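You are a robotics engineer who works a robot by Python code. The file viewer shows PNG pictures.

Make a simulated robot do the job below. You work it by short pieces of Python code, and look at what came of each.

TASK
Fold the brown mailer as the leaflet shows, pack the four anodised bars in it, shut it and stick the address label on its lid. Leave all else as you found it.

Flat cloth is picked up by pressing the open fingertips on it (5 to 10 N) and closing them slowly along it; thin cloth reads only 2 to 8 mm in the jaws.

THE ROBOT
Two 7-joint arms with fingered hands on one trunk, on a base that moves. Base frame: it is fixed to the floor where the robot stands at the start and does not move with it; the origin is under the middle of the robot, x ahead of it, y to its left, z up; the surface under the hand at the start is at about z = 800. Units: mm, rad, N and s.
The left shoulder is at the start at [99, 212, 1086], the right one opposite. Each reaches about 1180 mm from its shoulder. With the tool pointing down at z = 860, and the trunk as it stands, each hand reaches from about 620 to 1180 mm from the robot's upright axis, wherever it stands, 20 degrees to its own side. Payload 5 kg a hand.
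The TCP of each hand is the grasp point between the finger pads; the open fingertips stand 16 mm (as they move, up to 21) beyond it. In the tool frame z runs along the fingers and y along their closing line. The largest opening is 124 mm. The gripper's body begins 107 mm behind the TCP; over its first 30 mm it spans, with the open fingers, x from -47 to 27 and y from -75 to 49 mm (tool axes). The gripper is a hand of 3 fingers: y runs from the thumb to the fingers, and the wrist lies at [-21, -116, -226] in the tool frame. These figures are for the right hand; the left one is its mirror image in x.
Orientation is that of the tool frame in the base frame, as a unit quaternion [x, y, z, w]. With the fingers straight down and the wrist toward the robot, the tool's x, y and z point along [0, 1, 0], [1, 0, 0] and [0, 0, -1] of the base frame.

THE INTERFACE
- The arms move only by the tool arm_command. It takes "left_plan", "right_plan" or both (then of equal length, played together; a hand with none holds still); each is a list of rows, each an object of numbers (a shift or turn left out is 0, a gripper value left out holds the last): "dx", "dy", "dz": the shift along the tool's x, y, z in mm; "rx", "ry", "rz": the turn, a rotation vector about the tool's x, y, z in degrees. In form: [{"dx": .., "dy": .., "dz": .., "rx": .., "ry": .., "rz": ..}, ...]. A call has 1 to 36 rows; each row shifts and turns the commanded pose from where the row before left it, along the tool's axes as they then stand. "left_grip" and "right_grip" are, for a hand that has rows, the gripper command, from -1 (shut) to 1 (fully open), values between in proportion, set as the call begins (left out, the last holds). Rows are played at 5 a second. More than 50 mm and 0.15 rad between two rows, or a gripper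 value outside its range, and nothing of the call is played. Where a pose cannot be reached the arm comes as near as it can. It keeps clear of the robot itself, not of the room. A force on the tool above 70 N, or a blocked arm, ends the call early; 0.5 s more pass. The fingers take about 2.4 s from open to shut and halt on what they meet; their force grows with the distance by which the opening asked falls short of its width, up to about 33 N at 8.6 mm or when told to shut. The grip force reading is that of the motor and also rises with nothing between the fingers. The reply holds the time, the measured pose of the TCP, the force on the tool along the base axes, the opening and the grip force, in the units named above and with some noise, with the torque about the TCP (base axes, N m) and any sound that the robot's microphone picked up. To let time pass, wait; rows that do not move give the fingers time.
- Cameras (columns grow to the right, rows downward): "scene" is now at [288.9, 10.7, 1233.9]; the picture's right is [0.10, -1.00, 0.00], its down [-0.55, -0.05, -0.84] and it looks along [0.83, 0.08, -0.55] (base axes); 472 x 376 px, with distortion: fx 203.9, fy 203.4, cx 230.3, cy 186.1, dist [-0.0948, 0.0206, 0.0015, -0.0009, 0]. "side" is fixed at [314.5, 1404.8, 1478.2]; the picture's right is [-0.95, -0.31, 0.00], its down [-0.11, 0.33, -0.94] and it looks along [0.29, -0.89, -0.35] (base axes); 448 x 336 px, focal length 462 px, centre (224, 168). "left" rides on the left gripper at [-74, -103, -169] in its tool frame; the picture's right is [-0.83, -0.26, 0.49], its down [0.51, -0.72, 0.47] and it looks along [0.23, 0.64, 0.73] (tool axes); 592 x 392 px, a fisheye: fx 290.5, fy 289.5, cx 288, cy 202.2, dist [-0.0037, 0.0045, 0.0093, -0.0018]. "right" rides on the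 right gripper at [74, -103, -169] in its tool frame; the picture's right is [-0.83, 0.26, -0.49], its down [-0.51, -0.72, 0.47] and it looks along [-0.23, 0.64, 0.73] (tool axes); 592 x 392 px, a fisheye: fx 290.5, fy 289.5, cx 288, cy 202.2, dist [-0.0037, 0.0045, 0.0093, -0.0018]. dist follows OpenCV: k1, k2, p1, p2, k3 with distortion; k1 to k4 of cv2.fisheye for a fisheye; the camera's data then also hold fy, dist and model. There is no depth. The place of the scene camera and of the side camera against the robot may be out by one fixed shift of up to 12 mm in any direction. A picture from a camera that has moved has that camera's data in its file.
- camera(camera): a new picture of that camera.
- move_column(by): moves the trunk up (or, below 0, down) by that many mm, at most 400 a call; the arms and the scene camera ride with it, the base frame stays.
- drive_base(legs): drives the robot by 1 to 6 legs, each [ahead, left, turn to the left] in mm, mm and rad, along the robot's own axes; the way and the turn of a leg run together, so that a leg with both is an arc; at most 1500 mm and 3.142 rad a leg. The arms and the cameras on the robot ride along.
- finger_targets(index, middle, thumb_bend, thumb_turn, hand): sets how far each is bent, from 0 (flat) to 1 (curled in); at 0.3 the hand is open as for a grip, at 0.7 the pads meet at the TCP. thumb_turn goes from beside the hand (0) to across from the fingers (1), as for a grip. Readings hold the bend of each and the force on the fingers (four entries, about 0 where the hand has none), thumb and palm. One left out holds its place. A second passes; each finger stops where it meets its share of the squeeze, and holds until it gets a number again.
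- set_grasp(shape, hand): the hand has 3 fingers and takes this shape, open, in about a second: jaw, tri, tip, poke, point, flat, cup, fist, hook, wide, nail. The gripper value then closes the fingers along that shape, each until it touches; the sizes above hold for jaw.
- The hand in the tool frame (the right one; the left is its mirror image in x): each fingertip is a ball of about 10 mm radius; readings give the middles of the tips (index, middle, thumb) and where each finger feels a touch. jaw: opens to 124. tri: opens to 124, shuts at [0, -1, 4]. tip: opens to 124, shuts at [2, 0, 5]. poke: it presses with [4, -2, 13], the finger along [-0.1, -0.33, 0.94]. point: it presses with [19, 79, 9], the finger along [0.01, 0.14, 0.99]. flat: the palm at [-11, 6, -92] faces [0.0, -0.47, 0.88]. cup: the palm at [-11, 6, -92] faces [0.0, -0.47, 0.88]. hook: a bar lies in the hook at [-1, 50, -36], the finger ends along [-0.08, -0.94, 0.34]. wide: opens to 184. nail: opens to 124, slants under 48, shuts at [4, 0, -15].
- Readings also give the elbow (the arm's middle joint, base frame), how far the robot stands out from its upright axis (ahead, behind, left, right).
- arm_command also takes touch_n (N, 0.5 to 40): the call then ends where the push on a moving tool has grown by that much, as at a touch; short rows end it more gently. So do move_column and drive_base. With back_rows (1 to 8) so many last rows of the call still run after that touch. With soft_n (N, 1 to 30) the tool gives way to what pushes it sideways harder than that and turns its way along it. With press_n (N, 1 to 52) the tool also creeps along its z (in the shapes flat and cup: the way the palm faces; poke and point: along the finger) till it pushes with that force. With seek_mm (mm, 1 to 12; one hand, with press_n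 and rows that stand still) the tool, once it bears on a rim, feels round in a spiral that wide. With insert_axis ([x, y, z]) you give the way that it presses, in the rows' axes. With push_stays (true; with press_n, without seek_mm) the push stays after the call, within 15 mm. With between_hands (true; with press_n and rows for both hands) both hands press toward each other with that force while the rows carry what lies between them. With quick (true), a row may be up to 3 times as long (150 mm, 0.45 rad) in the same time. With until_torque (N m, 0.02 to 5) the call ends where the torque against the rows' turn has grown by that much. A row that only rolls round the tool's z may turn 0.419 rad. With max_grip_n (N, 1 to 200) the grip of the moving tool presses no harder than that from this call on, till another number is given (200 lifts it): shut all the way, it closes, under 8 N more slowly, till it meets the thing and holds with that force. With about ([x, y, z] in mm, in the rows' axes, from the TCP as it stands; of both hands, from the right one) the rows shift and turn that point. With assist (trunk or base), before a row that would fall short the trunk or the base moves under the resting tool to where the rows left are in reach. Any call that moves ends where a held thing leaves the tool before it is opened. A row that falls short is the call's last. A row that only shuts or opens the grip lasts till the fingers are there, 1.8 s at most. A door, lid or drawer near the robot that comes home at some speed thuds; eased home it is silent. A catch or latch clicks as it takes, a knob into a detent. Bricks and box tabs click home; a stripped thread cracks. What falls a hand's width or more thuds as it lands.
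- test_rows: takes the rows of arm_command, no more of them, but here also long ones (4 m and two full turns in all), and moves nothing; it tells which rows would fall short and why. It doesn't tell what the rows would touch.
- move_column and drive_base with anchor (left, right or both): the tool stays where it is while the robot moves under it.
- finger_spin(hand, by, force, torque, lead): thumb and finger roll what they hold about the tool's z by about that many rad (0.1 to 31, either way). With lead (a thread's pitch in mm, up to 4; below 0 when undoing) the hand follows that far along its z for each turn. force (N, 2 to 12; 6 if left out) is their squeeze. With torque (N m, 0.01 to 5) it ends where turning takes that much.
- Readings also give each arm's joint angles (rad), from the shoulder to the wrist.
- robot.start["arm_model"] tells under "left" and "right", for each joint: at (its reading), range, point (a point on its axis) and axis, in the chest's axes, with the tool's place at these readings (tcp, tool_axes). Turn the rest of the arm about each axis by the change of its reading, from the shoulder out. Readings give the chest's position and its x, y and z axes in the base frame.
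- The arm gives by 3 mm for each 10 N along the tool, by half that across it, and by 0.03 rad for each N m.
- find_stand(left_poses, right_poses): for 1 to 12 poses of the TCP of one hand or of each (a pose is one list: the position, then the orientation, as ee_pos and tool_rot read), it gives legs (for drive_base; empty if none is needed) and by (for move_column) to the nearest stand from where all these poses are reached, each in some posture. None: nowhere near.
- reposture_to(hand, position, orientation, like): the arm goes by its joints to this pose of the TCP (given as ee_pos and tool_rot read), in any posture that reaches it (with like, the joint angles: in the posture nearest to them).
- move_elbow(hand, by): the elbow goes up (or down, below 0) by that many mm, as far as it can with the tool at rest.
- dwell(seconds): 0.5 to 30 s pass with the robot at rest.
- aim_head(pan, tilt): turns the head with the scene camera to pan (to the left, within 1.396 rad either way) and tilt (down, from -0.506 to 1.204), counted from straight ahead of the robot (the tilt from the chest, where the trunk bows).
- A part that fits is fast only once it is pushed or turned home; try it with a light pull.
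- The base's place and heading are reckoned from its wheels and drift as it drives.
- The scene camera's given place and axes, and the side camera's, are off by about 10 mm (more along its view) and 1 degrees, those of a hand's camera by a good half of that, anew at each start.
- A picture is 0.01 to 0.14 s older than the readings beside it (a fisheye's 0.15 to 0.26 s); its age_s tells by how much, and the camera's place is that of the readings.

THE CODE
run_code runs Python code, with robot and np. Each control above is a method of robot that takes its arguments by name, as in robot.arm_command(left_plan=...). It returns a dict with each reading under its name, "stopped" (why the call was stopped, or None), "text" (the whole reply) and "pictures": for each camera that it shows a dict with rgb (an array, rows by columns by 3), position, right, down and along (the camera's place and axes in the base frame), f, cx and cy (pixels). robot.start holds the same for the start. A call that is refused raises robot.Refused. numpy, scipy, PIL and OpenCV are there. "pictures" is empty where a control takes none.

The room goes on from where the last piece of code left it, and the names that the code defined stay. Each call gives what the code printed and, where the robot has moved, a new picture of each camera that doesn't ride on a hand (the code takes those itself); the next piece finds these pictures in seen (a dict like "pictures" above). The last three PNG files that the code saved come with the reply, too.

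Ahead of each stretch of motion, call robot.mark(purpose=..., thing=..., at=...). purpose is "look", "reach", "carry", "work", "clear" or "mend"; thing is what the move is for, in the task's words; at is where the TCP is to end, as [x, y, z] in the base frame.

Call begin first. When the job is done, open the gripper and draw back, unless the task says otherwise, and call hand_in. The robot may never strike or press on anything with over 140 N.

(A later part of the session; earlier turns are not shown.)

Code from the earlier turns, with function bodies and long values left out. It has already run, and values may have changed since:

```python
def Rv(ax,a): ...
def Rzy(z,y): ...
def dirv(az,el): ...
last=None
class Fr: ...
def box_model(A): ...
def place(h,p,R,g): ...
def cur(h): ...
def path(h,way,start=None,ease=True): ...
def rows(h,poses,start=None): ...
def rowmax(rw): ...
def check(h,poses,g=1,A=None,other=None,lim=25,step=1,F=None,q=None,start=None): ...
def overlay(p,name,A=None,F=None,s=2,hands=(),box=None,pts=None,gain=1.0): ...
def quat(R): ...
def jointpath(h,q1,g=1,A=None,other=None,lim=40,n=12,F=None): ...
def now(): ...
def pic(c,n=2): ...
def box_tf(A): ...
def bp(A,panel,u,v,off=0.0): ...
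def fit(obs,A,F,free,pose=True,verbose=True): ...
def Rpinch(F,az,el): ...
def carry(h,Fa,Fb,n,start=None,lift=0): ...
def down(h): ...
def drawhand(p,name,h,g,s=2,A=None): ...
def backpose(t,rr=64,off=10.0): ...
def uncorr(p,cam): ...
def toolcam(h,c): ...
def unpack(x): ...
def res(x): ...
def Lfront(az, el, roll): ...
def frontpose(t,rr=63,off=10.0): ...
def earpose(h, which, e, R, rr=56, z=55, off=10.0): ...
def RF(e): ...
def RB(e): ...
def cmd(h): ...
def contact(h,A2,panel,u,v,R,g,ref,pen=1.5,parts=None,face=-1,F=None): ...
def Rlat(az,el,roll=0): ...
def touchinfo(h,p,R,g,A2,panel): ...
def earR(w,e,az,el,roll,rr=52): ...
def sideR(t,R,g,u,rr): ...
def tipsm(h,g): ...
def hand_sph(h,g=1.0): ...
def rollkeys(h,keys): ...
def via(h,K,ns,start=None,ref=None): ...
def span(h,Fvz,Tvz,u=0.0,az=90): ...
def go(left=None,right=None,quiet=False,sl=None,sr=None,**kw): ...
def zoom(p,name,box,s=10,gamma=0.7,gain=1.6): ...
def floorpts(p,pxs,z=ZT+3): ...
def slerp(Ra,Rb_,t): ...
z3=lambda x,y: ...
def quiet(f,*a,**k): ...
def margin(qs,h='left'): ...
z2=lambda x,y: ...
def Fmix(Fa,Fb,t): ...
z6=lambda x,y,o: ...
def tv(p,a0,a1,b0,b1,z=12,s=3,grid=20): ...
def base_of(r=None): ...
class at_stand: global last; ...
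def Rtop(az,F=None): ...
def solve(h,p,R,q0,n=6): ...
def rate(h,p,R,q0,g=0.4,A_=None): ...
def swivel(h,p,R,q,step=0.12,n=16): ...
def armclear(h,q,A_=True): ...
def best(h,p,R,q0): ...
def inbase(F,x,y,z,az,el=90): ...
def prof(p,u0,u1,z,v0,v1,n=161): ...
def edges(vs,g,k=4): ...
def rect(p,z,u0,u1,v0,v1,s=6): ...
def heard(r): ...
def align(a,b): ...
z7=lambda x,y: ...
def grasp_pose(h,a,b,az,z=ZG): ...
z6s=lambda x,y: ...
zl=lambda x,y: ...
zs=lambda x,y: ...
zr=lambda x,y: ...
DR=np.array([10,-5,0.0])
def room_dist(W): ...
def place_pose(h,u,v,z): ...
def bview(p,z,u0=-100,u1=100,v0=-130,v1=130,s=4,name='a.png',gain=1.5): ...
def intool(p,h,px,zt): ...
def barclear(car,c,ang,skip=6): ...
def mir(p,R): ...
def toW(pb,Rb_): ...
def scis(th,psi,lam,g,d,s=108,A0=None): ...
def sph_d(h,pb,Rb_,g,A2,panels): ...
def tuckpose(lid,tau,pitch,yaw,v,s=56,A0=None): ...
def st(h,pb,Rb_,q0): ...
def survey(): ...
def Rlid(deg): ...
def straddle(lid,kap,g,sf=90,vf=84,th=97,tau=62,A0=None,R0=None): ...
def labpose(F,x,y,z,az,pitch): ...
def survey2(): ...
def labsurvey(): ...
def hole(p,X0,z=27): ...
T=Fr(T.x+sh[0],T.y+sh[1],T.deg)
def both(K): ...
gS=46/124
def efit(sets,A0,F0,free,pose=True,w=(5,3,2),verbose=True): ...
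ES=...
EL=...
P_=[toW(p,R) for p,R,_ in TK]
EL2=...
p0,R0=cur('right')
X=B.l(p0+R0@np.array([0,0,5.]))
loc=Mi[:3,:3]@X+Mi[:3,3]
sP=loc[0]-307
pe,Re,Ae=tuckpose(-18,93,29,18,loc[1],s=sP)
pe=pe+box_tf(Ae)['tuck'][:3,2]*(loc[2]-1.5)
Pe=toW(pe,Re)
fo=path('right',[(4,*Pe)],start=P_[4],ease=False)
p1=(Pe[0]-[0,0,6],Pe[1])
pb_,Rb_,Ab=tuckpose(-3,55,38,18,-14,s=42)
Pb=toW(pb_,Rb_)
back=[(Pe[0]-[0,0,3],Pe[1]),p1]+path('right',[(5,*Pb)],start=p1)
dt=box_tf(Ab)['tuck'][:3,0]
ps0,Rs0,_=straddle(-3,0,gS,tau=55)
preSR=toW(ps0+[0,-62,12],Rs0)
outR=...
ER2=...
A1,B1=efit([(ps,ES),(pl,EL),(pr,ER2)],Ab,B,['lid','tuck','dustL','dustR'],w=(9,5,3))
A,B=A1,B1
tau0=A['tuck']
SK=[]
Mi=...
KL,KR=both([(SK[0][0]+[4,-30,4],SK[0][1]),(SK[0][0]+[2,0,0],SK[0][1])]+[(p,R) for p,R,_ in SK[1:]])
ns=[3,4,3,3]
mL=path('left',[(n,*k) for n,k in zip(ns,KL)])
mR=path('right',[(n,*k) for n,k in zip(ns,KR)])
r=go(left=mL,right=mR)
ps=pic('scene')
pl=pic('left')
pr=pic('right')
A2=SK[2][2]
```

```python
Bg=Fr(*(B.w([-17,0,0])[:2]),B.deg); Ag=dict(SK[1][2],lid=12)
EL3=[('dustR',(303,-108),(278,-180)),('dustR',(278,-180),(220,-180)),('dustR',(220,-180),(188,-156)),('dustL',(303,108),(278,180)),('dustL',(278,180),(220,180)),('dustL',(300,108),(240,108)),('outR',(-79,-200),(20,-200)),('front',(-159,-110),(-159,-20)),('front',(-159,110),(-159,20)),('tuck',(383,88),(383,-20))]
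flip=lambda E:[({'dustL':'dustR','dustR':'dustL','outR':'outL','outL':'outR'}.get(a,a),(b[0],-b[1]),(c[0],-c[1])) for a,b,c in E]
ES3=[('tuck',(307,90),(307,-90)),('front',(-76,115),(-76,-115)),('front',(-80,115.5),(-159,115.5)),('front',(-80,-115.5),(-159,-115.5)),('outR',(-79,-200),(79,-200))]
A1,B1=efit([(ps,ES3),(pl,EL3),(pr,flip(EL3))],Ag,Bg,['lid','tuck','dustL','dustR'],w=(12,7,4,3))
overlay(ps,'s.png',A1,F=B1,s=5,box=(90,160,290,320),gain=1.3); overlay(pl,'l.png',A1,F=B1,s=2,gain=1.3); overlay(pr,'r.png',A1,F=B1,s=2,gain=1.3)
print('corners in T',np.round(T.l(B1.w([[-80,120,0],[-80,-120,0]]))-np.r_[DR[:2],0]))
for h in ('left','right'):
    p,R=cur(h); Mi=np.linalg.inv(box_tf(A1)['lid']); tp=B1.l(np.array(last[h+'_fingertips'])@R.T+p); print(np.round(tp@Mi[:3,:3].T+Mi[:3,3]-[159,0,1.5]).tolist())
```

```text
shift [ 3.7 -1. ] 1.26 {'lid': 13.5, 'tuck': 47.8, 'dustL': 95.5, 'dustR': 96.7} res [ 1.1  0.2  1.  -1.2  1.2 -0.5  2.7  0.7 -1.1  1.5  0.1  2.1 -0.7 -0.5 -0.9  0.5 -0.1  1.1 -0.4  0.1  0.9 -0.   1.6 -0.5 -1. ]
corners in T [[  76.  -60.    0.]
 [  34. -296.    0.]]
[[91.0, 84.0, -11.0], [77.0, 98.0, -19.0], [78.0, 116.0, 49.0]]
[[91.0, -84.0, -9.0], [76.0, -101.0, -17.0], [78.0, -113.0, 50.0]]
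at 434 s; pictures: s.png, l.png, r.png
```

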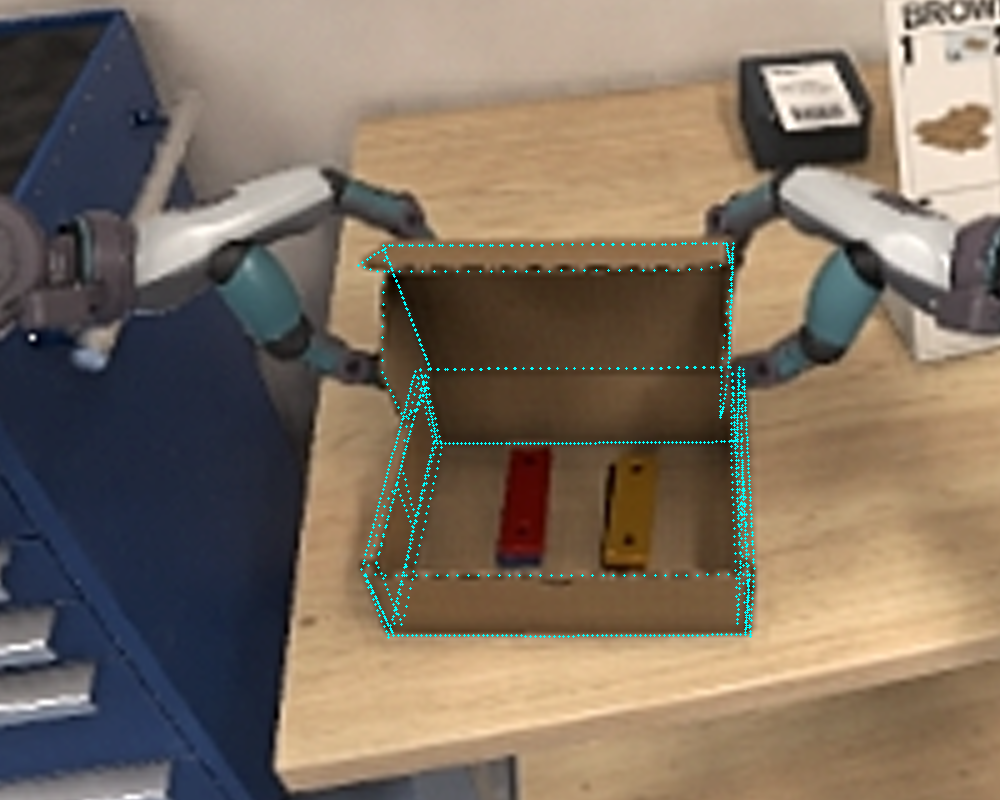

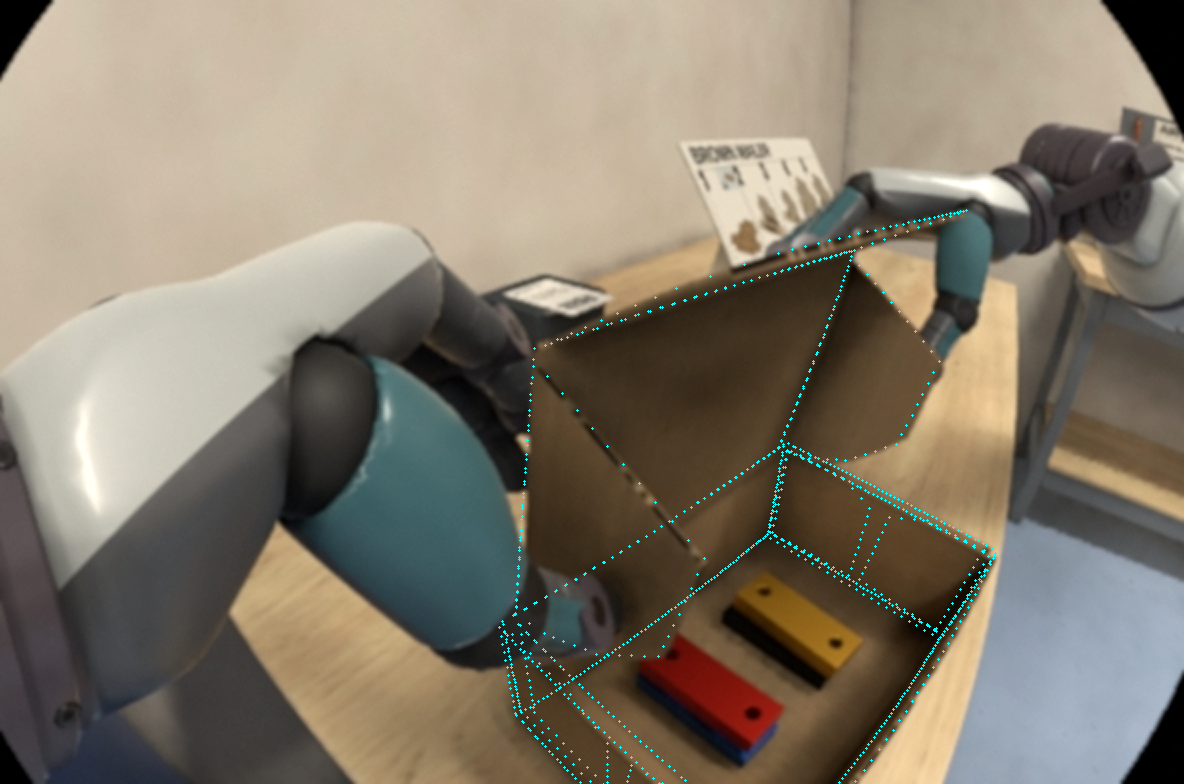

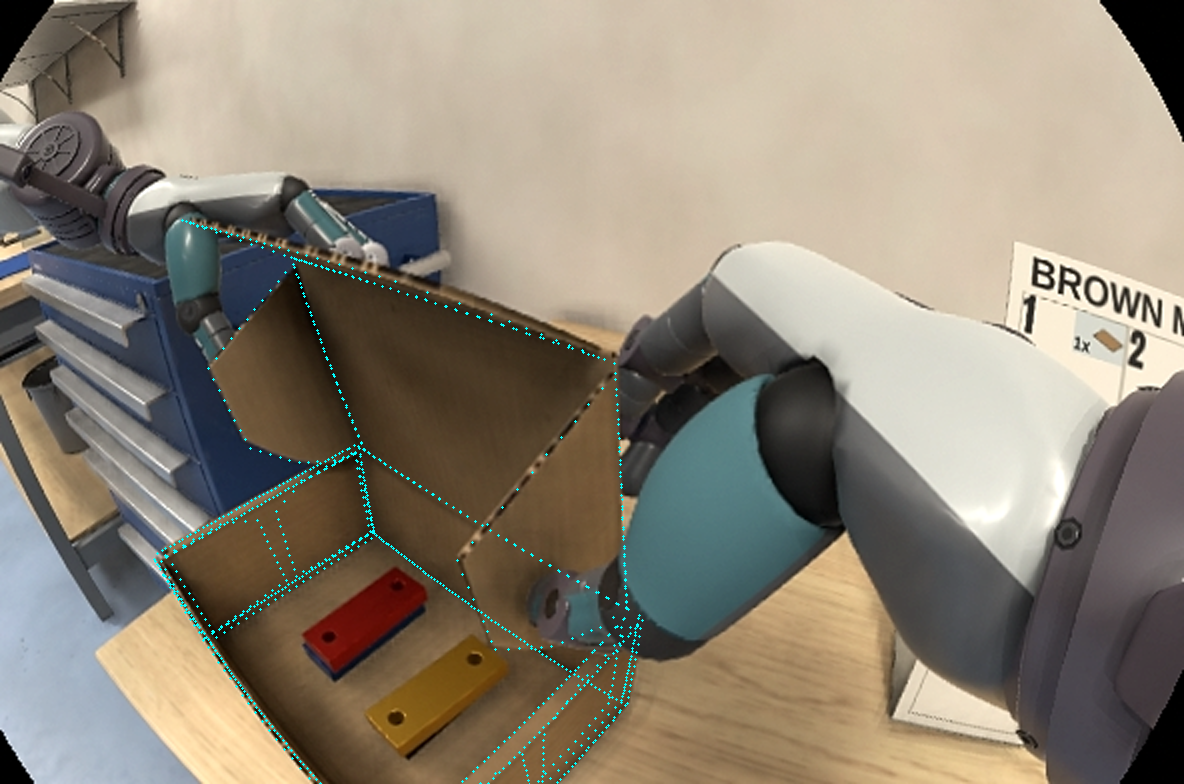

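```python
A,B=A1,B1; PG=box_model(A)
hng=bp(A,'lid',159,0)
def follow(h,pose,tip,dphi,dk,dv=0):
    "the tool point tip turns with the lid by dphi; the hand turns by dk"
    p,R=pose; pb=B.l(p); Rb_=B.R.T@R; X=pb+Rb_@tip; X2=hng+Rlid(dphi)@(X-hng)+[0,dv,0]; R2=Rlid(dk)@Rb_
    return toW(X2-R2@tip,R2)
tl=np.array(last['left_fingertips'][2]); tr=np.array(last['right_fingertips'][2])
sL,sR=cur('left'),cur('right')
ds=[2,5,9,13,17,21,25,28,30.5]
mL=[follow('left',sL,tl,d,0.6*d,-2.5) for d in ds]; mR=[follow('right',sR,tr,d,0.6*d,2.0) for d in ds]
As=[dict(A,lid=A['lid']+d,dustL=98,dustR=98) for d in ds]
check('left',mL,gS,As,None,lim=8,step=2); check('right',mR,gS,As,None,lim=8,step=2)
robot.mark(purpose='work',thing='lid of the mailer',at=mR[-1][0].tolist())
r=go(left=mL,right=mR)
ps=pic('scene'); pl=pic('left'); pr=pic('right'); A2=As[-1]
overlay(ps,'s.png',A2,s=5,box=(90,160,290,320),gain=1.3); overlay(pl,'l.png',A2,s=2,gain=1.3); overlay(pr,'r.png',A2,s=2,gain=1.3)
```

```text
left 9 rows, max (np.float64(6.0), np.float64(0.042))
   0 ['lid:idx_tip:-3', 'dustL:thb_tip:-5']  
   2 ['lid:idx_tip:-2', 'dustL:thb_tip:-5']  
   4 ['lid:idx_tip:-2', 'dustL:thb_tip:-5']  
   6 ['lid:idx_tip:-2', 'dustL:thb_tip:-5']  
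   8 ['lid:idx_tip:-2', 'dustL:thb_tip:-5']  
   q end [ 0.91  1.2  -0.93  1.99  2.24 -0.13 -0.78] elbow [-200.  440.  324.]
right 9 rows, max (np.float64(6.0), np.float64(0.042))
   0 ['lid:idx_tip:-3', 'dustR:thb_tip:-7']  
   2 ['lid:idx_tip:-3', 'dustR:thb_tip:-7']  
   4 ['lid:idx_tip:-2', 'dustR:thb_tip:-6']  
   6 ['lid:idx_tip:-2', 'dustR:thb_tip:-6']  
   8 ['lid:idx_tip:-2', 'dustR:thb_tip:-6']  
   q end [ 0.81  0.8  -0.78  2.07  0.68 -0.4   0.58] elbow [-380. -732.  177.]
t 436.4 stopped: None
  left tcp(B) [ 20.3 101.9 129.3] tips [[41, 80, 148], [56, 95, 140], [-4, 114, 108]] F [-1.6  1.8  0.2] ff [0.1, 0.1, 0.1, 0.1, 1.4, 0.0] gap 49.4 q [0.91, 1.19, -0.92, 1.98, 2.21, -0.14, -0.76]
  right tcp(B) [  15.1 -101.3  130.9] tips [[36, -81, 149], [50, -98, 140], [-9, -111, 108]] F [ 0.9 -0.6  2.4] ff [2.9, 0.0, 0.1, 0.1, 1.1, 0.0] gap 48.0 q [0.81, 0.8, -0.78, 2.07, 0.68, -0.4, 0.57]
  > left_touch: [-, -, [-5.9, -30.3, 9.1]]
  > right_touch: [[10.7, 25.7, 6.8], -, [7.0, -30.6, 8.9]]
  > left joints allow a turn about the tool's z of: [2.967, 0.0]
  > right joints allow a turn about the tool's z of: [2.094, -0.175]
at 437 s; pictures: scene, side, s.png, l.png, r.png
```

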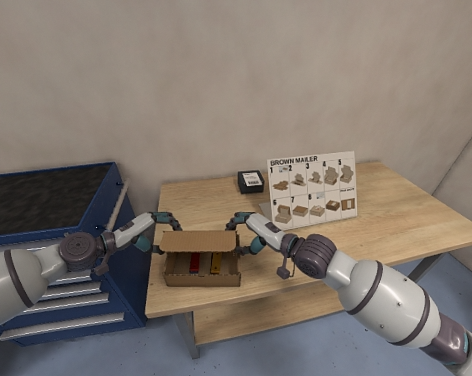

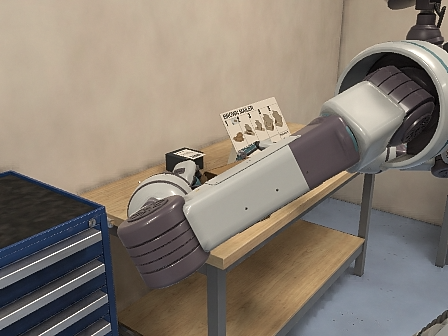

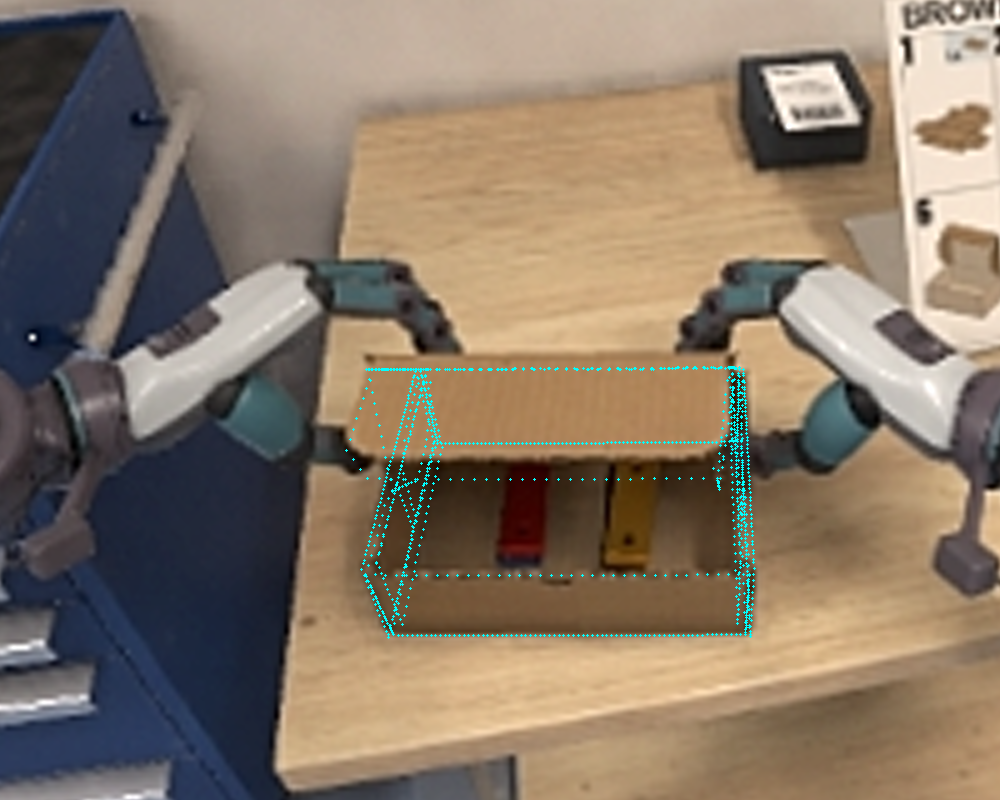

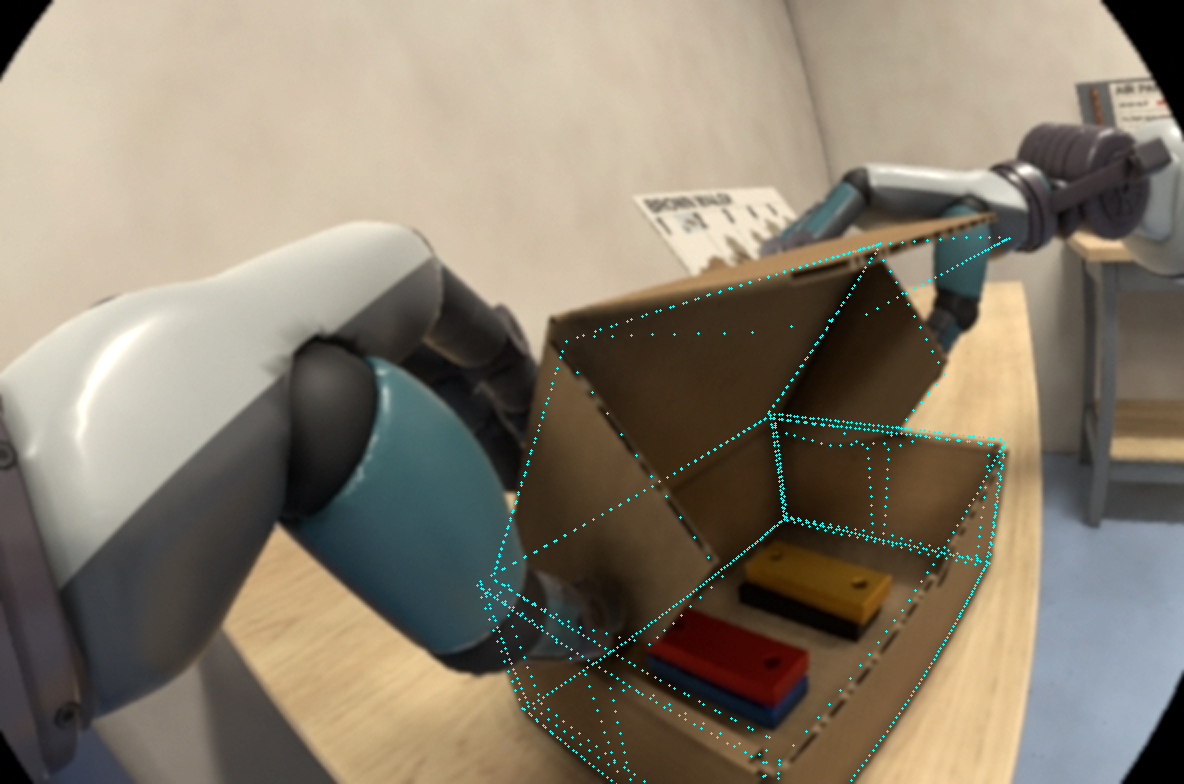

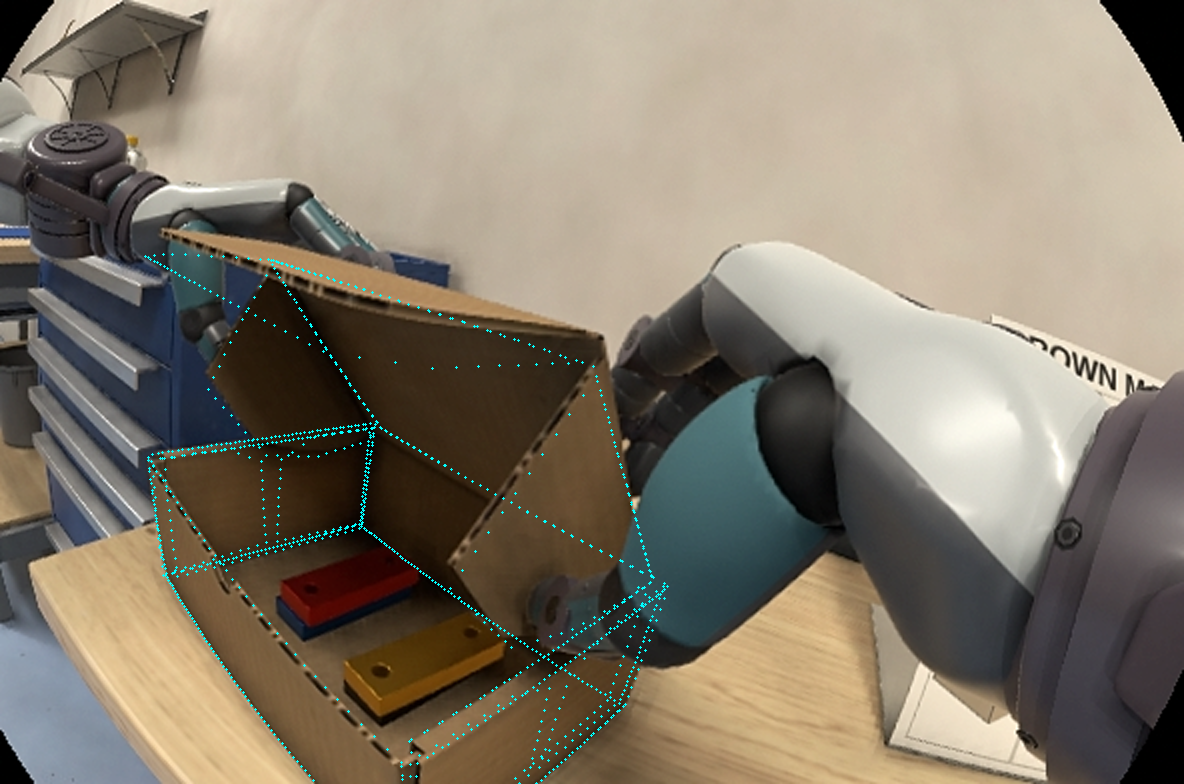

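```python
EL4=[('dustR',(303,-108),(278,-180)),('dustR',(278,-180),(235,-180)),('dustL',(303,108),(278,180)),('dustL',(300,108),(250,108)),('outR',(-79,-200),(-10,-200)),('front',(-159,-110),(-159,-20)),('front',(-159,110),(-159,20)),('front',(-80,-115.5),(-159,-115.5)),('tuck',(383,88),(383,-80))]
ES4=[('tuck',(307,90),(307,-90)),('tuck',(383,88),(383,-88)),('front',(-76,115),(-76,-115)),('front',(-80,115.5),(-159,115.5)),('front',(-80,-115.5),(-159,-115.5))]
A1,B1=efit([(ps,ES4),(pl,EL4),(pr,flip(EL4))],dict(A2,lid=41.5,tuck=46),B,['lid','tuck','dustL','dustR'],w=(8,5,3))
overlay(pr,'r.png',A1,F=B1,s=2,gain=1.3)
for h in ('left','right'):
    p,R=cur(h); Mi=np.linalg.inv(box_tf(A1)['lid']); tp=B1.l(np.array(last[h+'_fingertips'])@R.T+p); print(np.round(tp@Mi[:3,:3].T+Mi[:3,3]-[159,0,1.5]).tolist())
gT=56/124
def tuckin(lid,tau,d,pitch,v=-20,yaw=18,g=gT,A0=None):
    A2=dict(A0 or A,lid=lid,tuck=tau,dustL=90,dustR=90); y=dirv(0,90-pitch); R=Rv(y,np.radians(yaw))@Rzy(dirv(0,-pitch),y)
    tip=tipsm('right',g)[2]-[0,0,2.5]; X=bp(A2,'tuck',307+d,v,-11.5)
    return X-R@tip,R,A2
for pitch in (76,80,84,88):
    p,R,A2=tuckin(45,104,47,pitch,A0=A1); o=sph_d('right',p,R,gT,A2,['lid','tuck','front']); Mi=np.linalg.inv(box_tf(A2)['lid']); tp=tipsm('right',gT)@R.T+p
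    print(pitch,np.round(p),{k[0]+':'+k[1]:round(x) for k,x in o.items() if x<20},np.round(tp@Mi[:3,:3].T+Mi[:3,3]-[159,0,1.5]).tolist())
```

```text
shift [-2.2  0.5] -0.27 {'lid': 40.7, 'tuck': 46.1, 'dustL': 95.3, 'dustR': 98.2} res [ 1.  -0.4  0.9  0.4 -1.4  0.6  2.5  0.7 -0.5  1.9  0.1 -1.3 -0.1 -1.2  0.1 -0.9 -1.4  0.8  0.6  1.1 -1.2 -1.  -1.2]
[[75.0, 80.0, -10.0], [60.0, 95.0, -17.0], [71.0, 113.0, 50.0]]
[[79.0, -81.0, -8.0], [62.0, -98.0, -14.0], [74.0, -112.0, 53.0]]
76 [-18. -21. 172.] {'lid:idx': 6, 'lid:mid': 3, 'tuck:thb': -2} [[110.0, -11.0, -18.0], [104.0, -34.0, -14.0], [146.0, -19.0, 50.0]]
80 [-17. -21. 169.] {'lid:idx': 4, 'lid:mid': -1, 'tuck:thb': -2} [[106.0, -11.0, -15.0], [99.0, -34.0, -11.0], [146.0, -19.0, 50.0]]
84 [-17. -21. 166.] {'lid:idx': 0, 'lid:mid': -4, 'tuck:thb': -2} [[101.0, -11.0, -12.0], [95.0, -34.0, -7.0], [146.0, -19.0, 50.0]]
88 [-16. -21. 164.] {'lid:idx': -3, 'lid:mid': -8, 'tuck:thb': -1} [[97.0, -11.0, -9.0], [92.0, -34.0, -4.0], [146.0, -19.0, 50.0]]
at 437 s; pictures: r.png
```

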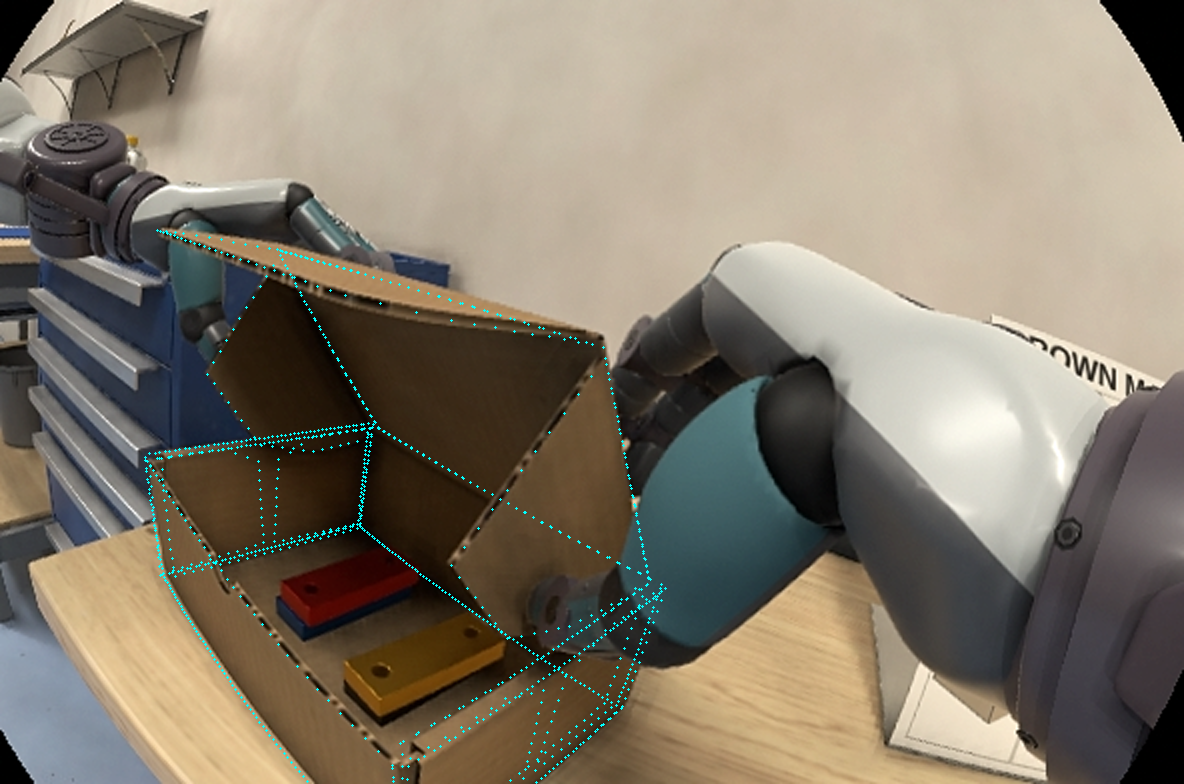

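```python
A,B=dict(A1,front=87.5),Fr(*(B.w([-1.2,0.3,0])[:2]),B.deg-0.2); hng=bp(A,'lid',159,0)
sL,sR=cur('left'),cur('right'); nW=B.R@box_tf(dict(A,lid=44))['lid'][:3,2]
tl=np.array(last['left_fingertips'][2]); tr=np.array(last['right_fingertips'][2])
fl=lambda d,dv,e:(follow('left',sL,tl,d,0.3*d,dv)[0]+nW*e,follow('left',sL,tl,d,0.3*d,dv)[1])
fr=lambda d,dv:follow('right',sR,tr,d,0.3*d,dv)
mL=[fl(2.5,0,1),fl(5,0,2),fl(5,6,2.5),fl(5,13,3)]; mR=[fr(2.5,0),fr(5,0),fr(5,-6),fr(5,-13)]
LID=46.5
p1,R1,At=tuckin(LID,46,56,78); preT=toW(p1+[0,0,16],R1)
e=mR[-1]
mR+=path('right',[(3,e[0]+B.R@[6,-38,28],None),(4,B.w([-5,-125,238]),slerp(e[1],preT[1],0.45)),(6,*preT)],start=e)
At=dict(At,tuck=46)
mLf=mL+[mL[-1]]*(len(mR)-len(mL))
check('left',mL,gS,At,None,lim=6)
check('right',mR,gT,At,np.vstack([place('left',*mL[-1],gS)[0]]),lim=12)
assert rowmax(rows('right',mR))[1]<0.15
robot.mark(purpose='work',thing='lid of the mailer',at=mR[3][0].tolist())
r=go(left=mL,right=mR[:4])
if not r['stopped']:
    robot.mark(purpose='reach',thing='tuck flap of the mailer',at=preT[0].tolist())
    r=go(right=mR[4:],sr=mR[3],right_grip=56/62-1)
ps=pic('scene'); pl=pic('left'); pr=pic('right')
overlay(ps,'s.png',At,s=5,box=(90,160,290,320),gain=1.3); overlay(pl,'l.png',At,s=2,gain=1.3); overlay(pr,'r.png',At,s=2,gain=1.3)
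```

```text
left 4 rows, max (np.float64(7.0), np.float64(0.013))
   0 ['lid:idx_tip:-1', 'dustL:thb_tip:-9', 'stripL:thb_tip:5', 'inL:thb_tip:5']  
   1 ['lid:idx_tip:-5', 'dustL:thb_tip:-9', 'outL:thb_tip:4', 'stripL:thb_tip:1', 'inL:thb_tip:1']  
   2 ['lid:idx_tip:-6', 'dustL:thb_tip:-7', 'outL:thb_tip:1', 'stripL:thb_tip:-1', 'inL:thb_tip:-1']  
   3 ['lid:idx_tip:-6', 'dustL:mid_tip:-0', 'outL:thb_tip:-1', 'stripL:thb_tip:-1', 'inL:thb_tip:2']  
   q end [ 0.76  1.17 -0.76  1.97  2.26 -0.18 -0.87] elbow [-220.  439.  301.]
right 17 rows, max (np.float64(30.3), np.float64(0.099))
   0 ['lid:idx_tip:3', 'dustR:thb_tip:-8', 'outR:thb_tip:7', 'stripR:thb_tip:3', 'inR:thb_tip:3']  
   1 ['lid:idx_tip:0', 'dustR:thb_tip:-8', 'outR:thb_tip:4', 'stripR:thb_tip:-0', 'inR:thb_tip:-0']  
   2 ['lid:idx_tip:0', 'earFR:thb_tip:11', 'dustR:thb_tip:-6', 'outR:thb_tip:1', 'stripR:thb_tip:-1', 'inR:thb_tip:-1']  
   3 ['lid:idx_tip:0', 'earFR:thb_tip:11', 'dustR:thb_tip:1', 'outR:thb_tip:-1', 'stripR:thb_tip:-1', 'inR:thb_tip:2']  
   4 ['lid:idx_tip:5', 'dustR:idx_tip:6', 'outR:thb_tip:6', 'stripR:thb_tip:6', 'inR:thb_tip:12']  
   12 ['tuck:thb_tip:12']  
   13 ['tuck:thb_tip:11']  
   14 ['tuck:thb_tip:10']  
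   15 ['tuck:thb_tip:9']  
   16 ['tuck:thb_tip:8']  
   q end [ 1.04  0.39 -0.84  2.33  0.23 -1.68  1.14] elbow [-224. -588.  139.]
t 437.9 stopped: None
  left tcp(B) [ 16.2 113.8 121.5] tips [[37, 91, 141], [51, 107, 133], [-8, 125, 99]] F [ 0.9 -0.5  1.5] ff [1.7, 0.0, 0.0, 0.1, 0.0, 0.1] gap 49.4 q [0.77, 1.17, -0.77, 1.98, 2.25, -0.18, -0.85]
  right tcp(B) [  15.  -115.4  120.9] tips [[35, -95, 140], [50, -112, 131], [-8, -125, 98]] F [1.5 0.9 0.3] ff [1.7, 0.1, 0.0, 0.1, 0.0, 0.0] gap 45.7 q [0.79, 0.83, -0.78, 2.06, 0.69, -0.34, 0.56]
  > left_touch: [[-10.3, 27.5, 7.8], -, -]
  > right_touch: [[10.9, 25.3, 6.2], -, -]
  > left joints allow a turn about the tool's z of: [2.967, -0.175]
  > right joints allow a turn about the tool's z of: [2.094, -0.175]
t 440.9 stopped: None
  left tcp(B) [ 16.3 114.1 121.6] tips [[35, 92, 140], [52, 107, 133], [-8, 126, 99]] F [ 0.9 -0.6  1.8] ff [2.4, 0.0, 0.1, 0.1, 0.0, 0.1] gap 48.4 q [0.77, 1.18, -0.78, 1.97, 2.27, -0.18, -0.86]
  right tcp(B) [-43.  -22.5 224.4] tips [[-7, -12, 230], [-4, -35, 223], [-80, -21, 212]] F [-0.3  0.7 -0.5] ff [0.1, 0.0, 0.1, 0.0, 0.0, 0.1] gap 53.6 q [1.04, 0.4, -0.85, 2.33, 0.24, -1.67, 1.15]
  > left_touch: [[-11.4, 25.8, 7.3], -, -]
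  > right joints allow a turn about the tool's z of: [0.349, -4.538]
at 441 s; pictures: scene, side, s.png, l.png, r.png
```

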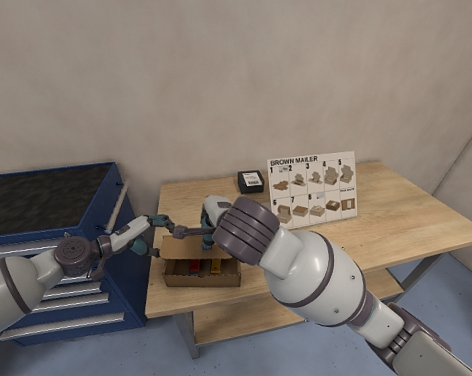

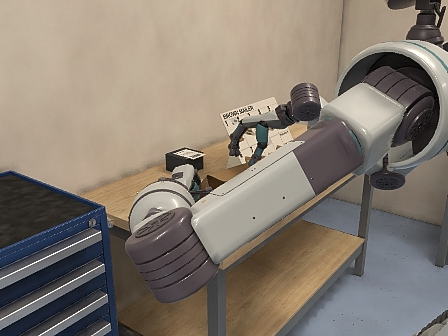

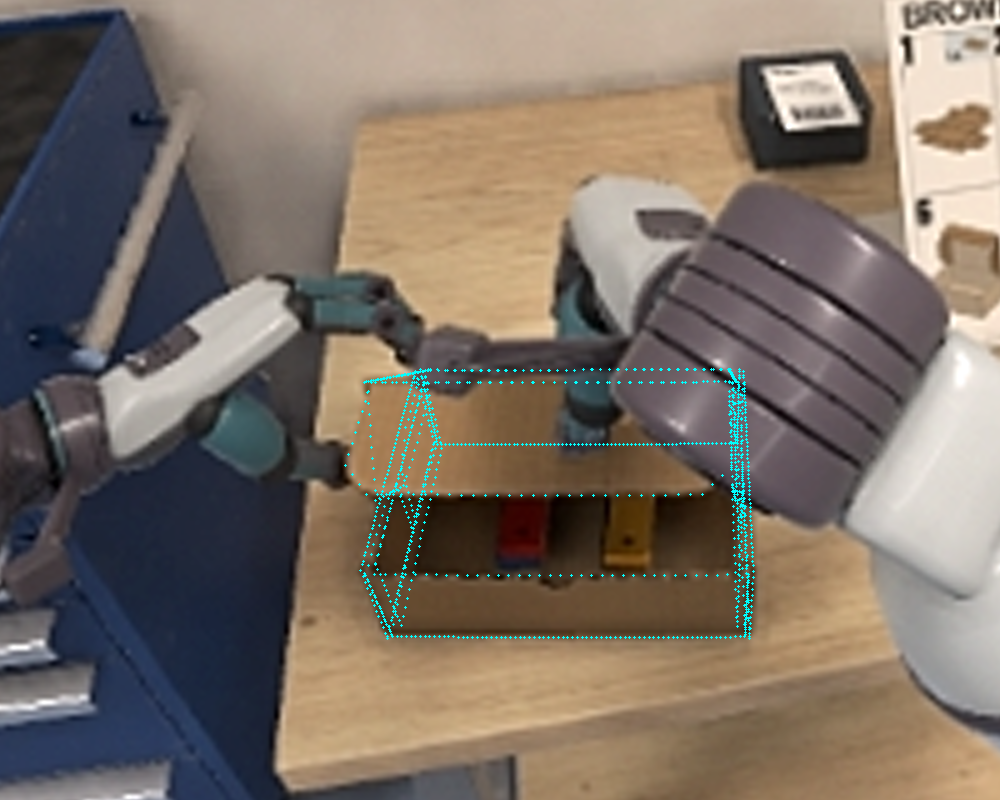

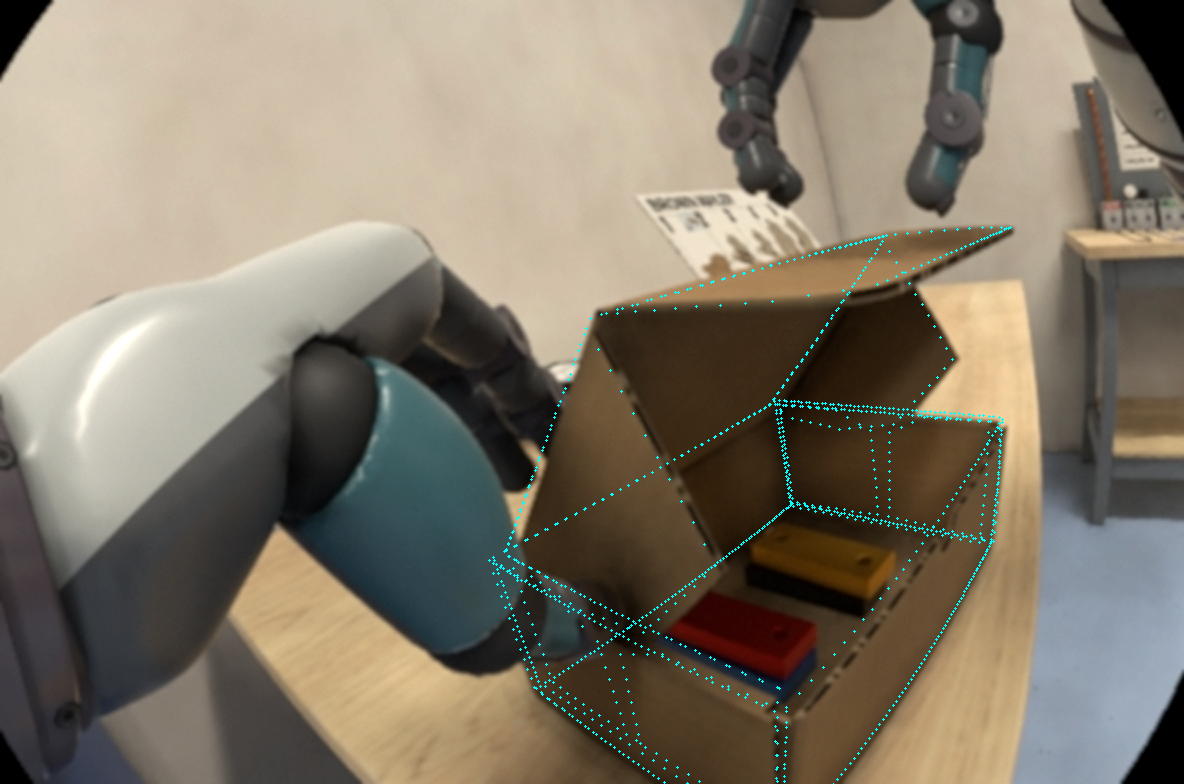

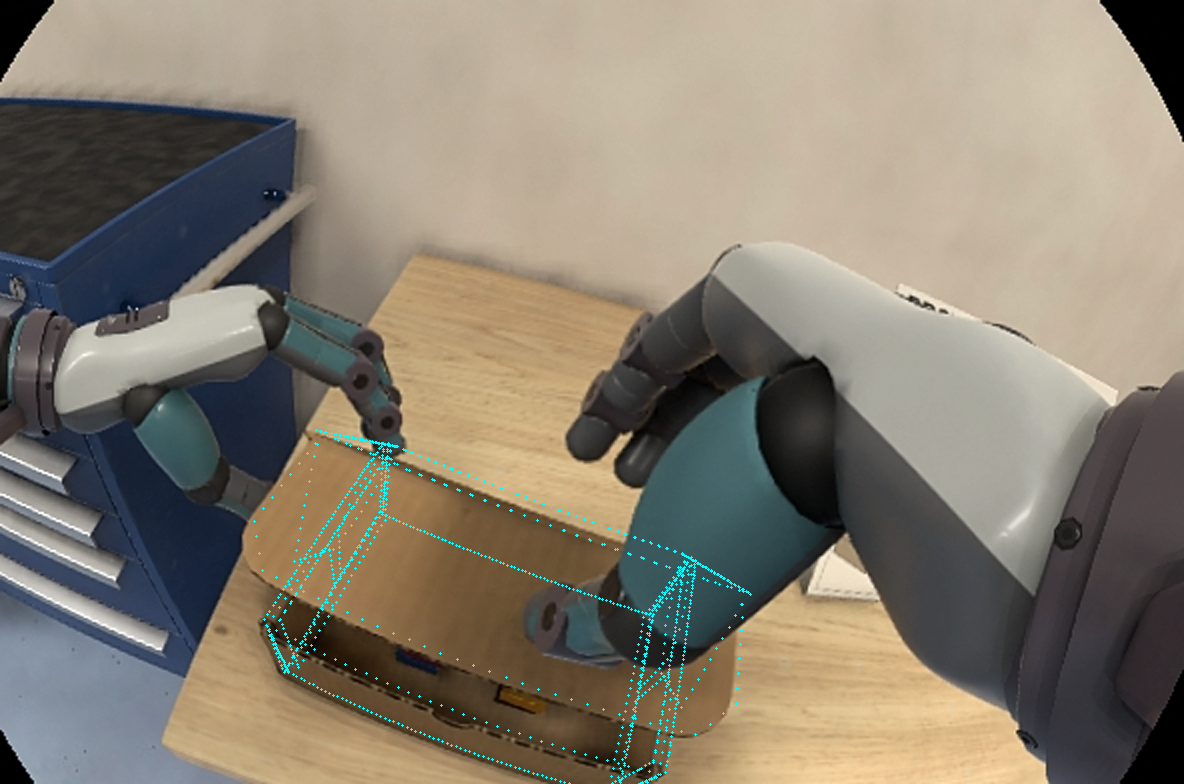

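```python
TI=[tuckin(LID+0.5,t,56-(t-46)*9/58,78) for t in (48,58,68,78,87,94,100,104)]
mR=[toW(p+[-1.5,0,0],R) for p,R,_ in TI]
check('right',mR,gT,[a for _,_,a in TI],place('left',*cur('left'),gS)[0],lim=8)
robot.mark(purpose='work',thing='tuck flap of the mailer',at=mR[-1][0].tolist())
r=go(right=mR)
ps=pic('scene'); pl=pic('left'); pr=pic('right'); A2=TI[-1][2]
overlay(ps,'s.png',A2,s=5,box=(90,160,290,320),gain=1.3); overlay(pl,'l.png',A2,s=2,gain=1.3); overlay(pr,'r.png',A2,s=2,gain=1.3)
```

```text
right 8 rows, max (np.float64(15.8), np.float64(0.006))
   0 ['tuck:thb_tip:-8']  
   1 ['lid:mid_tip:7', 'tuck:thb_tip:-8']  
   2 ['lid:mid_tip:2', 'tuck:thb_tip:-8']  
   3 ['lid:mid_tip:-1', 'tuck:thb_tip:-7']  
   4 ['lid:mid_tip:-2', 'tuck:thb_tip:-7']  
   5 ['lid:mid_tip:-2', 'tuck:thb_tip:-6']  
   6 ['lid:mid_tip:-2', 'tuck:thb_tip:-5']  
   7 ['lid:mid_tip:-2', 'tuck:thb_tip:-5']  
   q end [ 0.97  0.43 -0.88  2.25  0.17 -1.52  1.16] elbow [-255. -602.  127.]
t 442.8 stopped: None
  left tcp(B) [ 15.7 113.9 121.5] tips [[36, 92, 140], [51, 107, 133], [-8, 126, 99]] F [-0.   0.2 -0.6] ff [0.3, 0.0, 0.1, 0.0, 0.1, 0.0] gap 49.2 q [0.77, 1.18, -0.78, 1.97, 2.27, -0.18, -0.86]
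  right tcp(B) [-22.  -21.9 167.6] tips [[14, -12, 174], [17, -35, 166], [-60, -22, 156]] F [-2.  -1.7  3. ] ff [0.1, 0.0, 0.0, 0.0, 3.7, 0.1] gap 55.8 q [0.98, 0.43, -0.88, 2.25, 0.18, -1.52, 1.16]
  > left_touch: [[-9.6, 25.4, 7.5], -, -]
  > right_touch: [-, -, [-3.3, -34.1, 10.0]]
  > right joints allow a turn about the tool's z of: [0.698, -4.538]
at 443 s; pictures: scene, side, s.png, l.png, r.png
```

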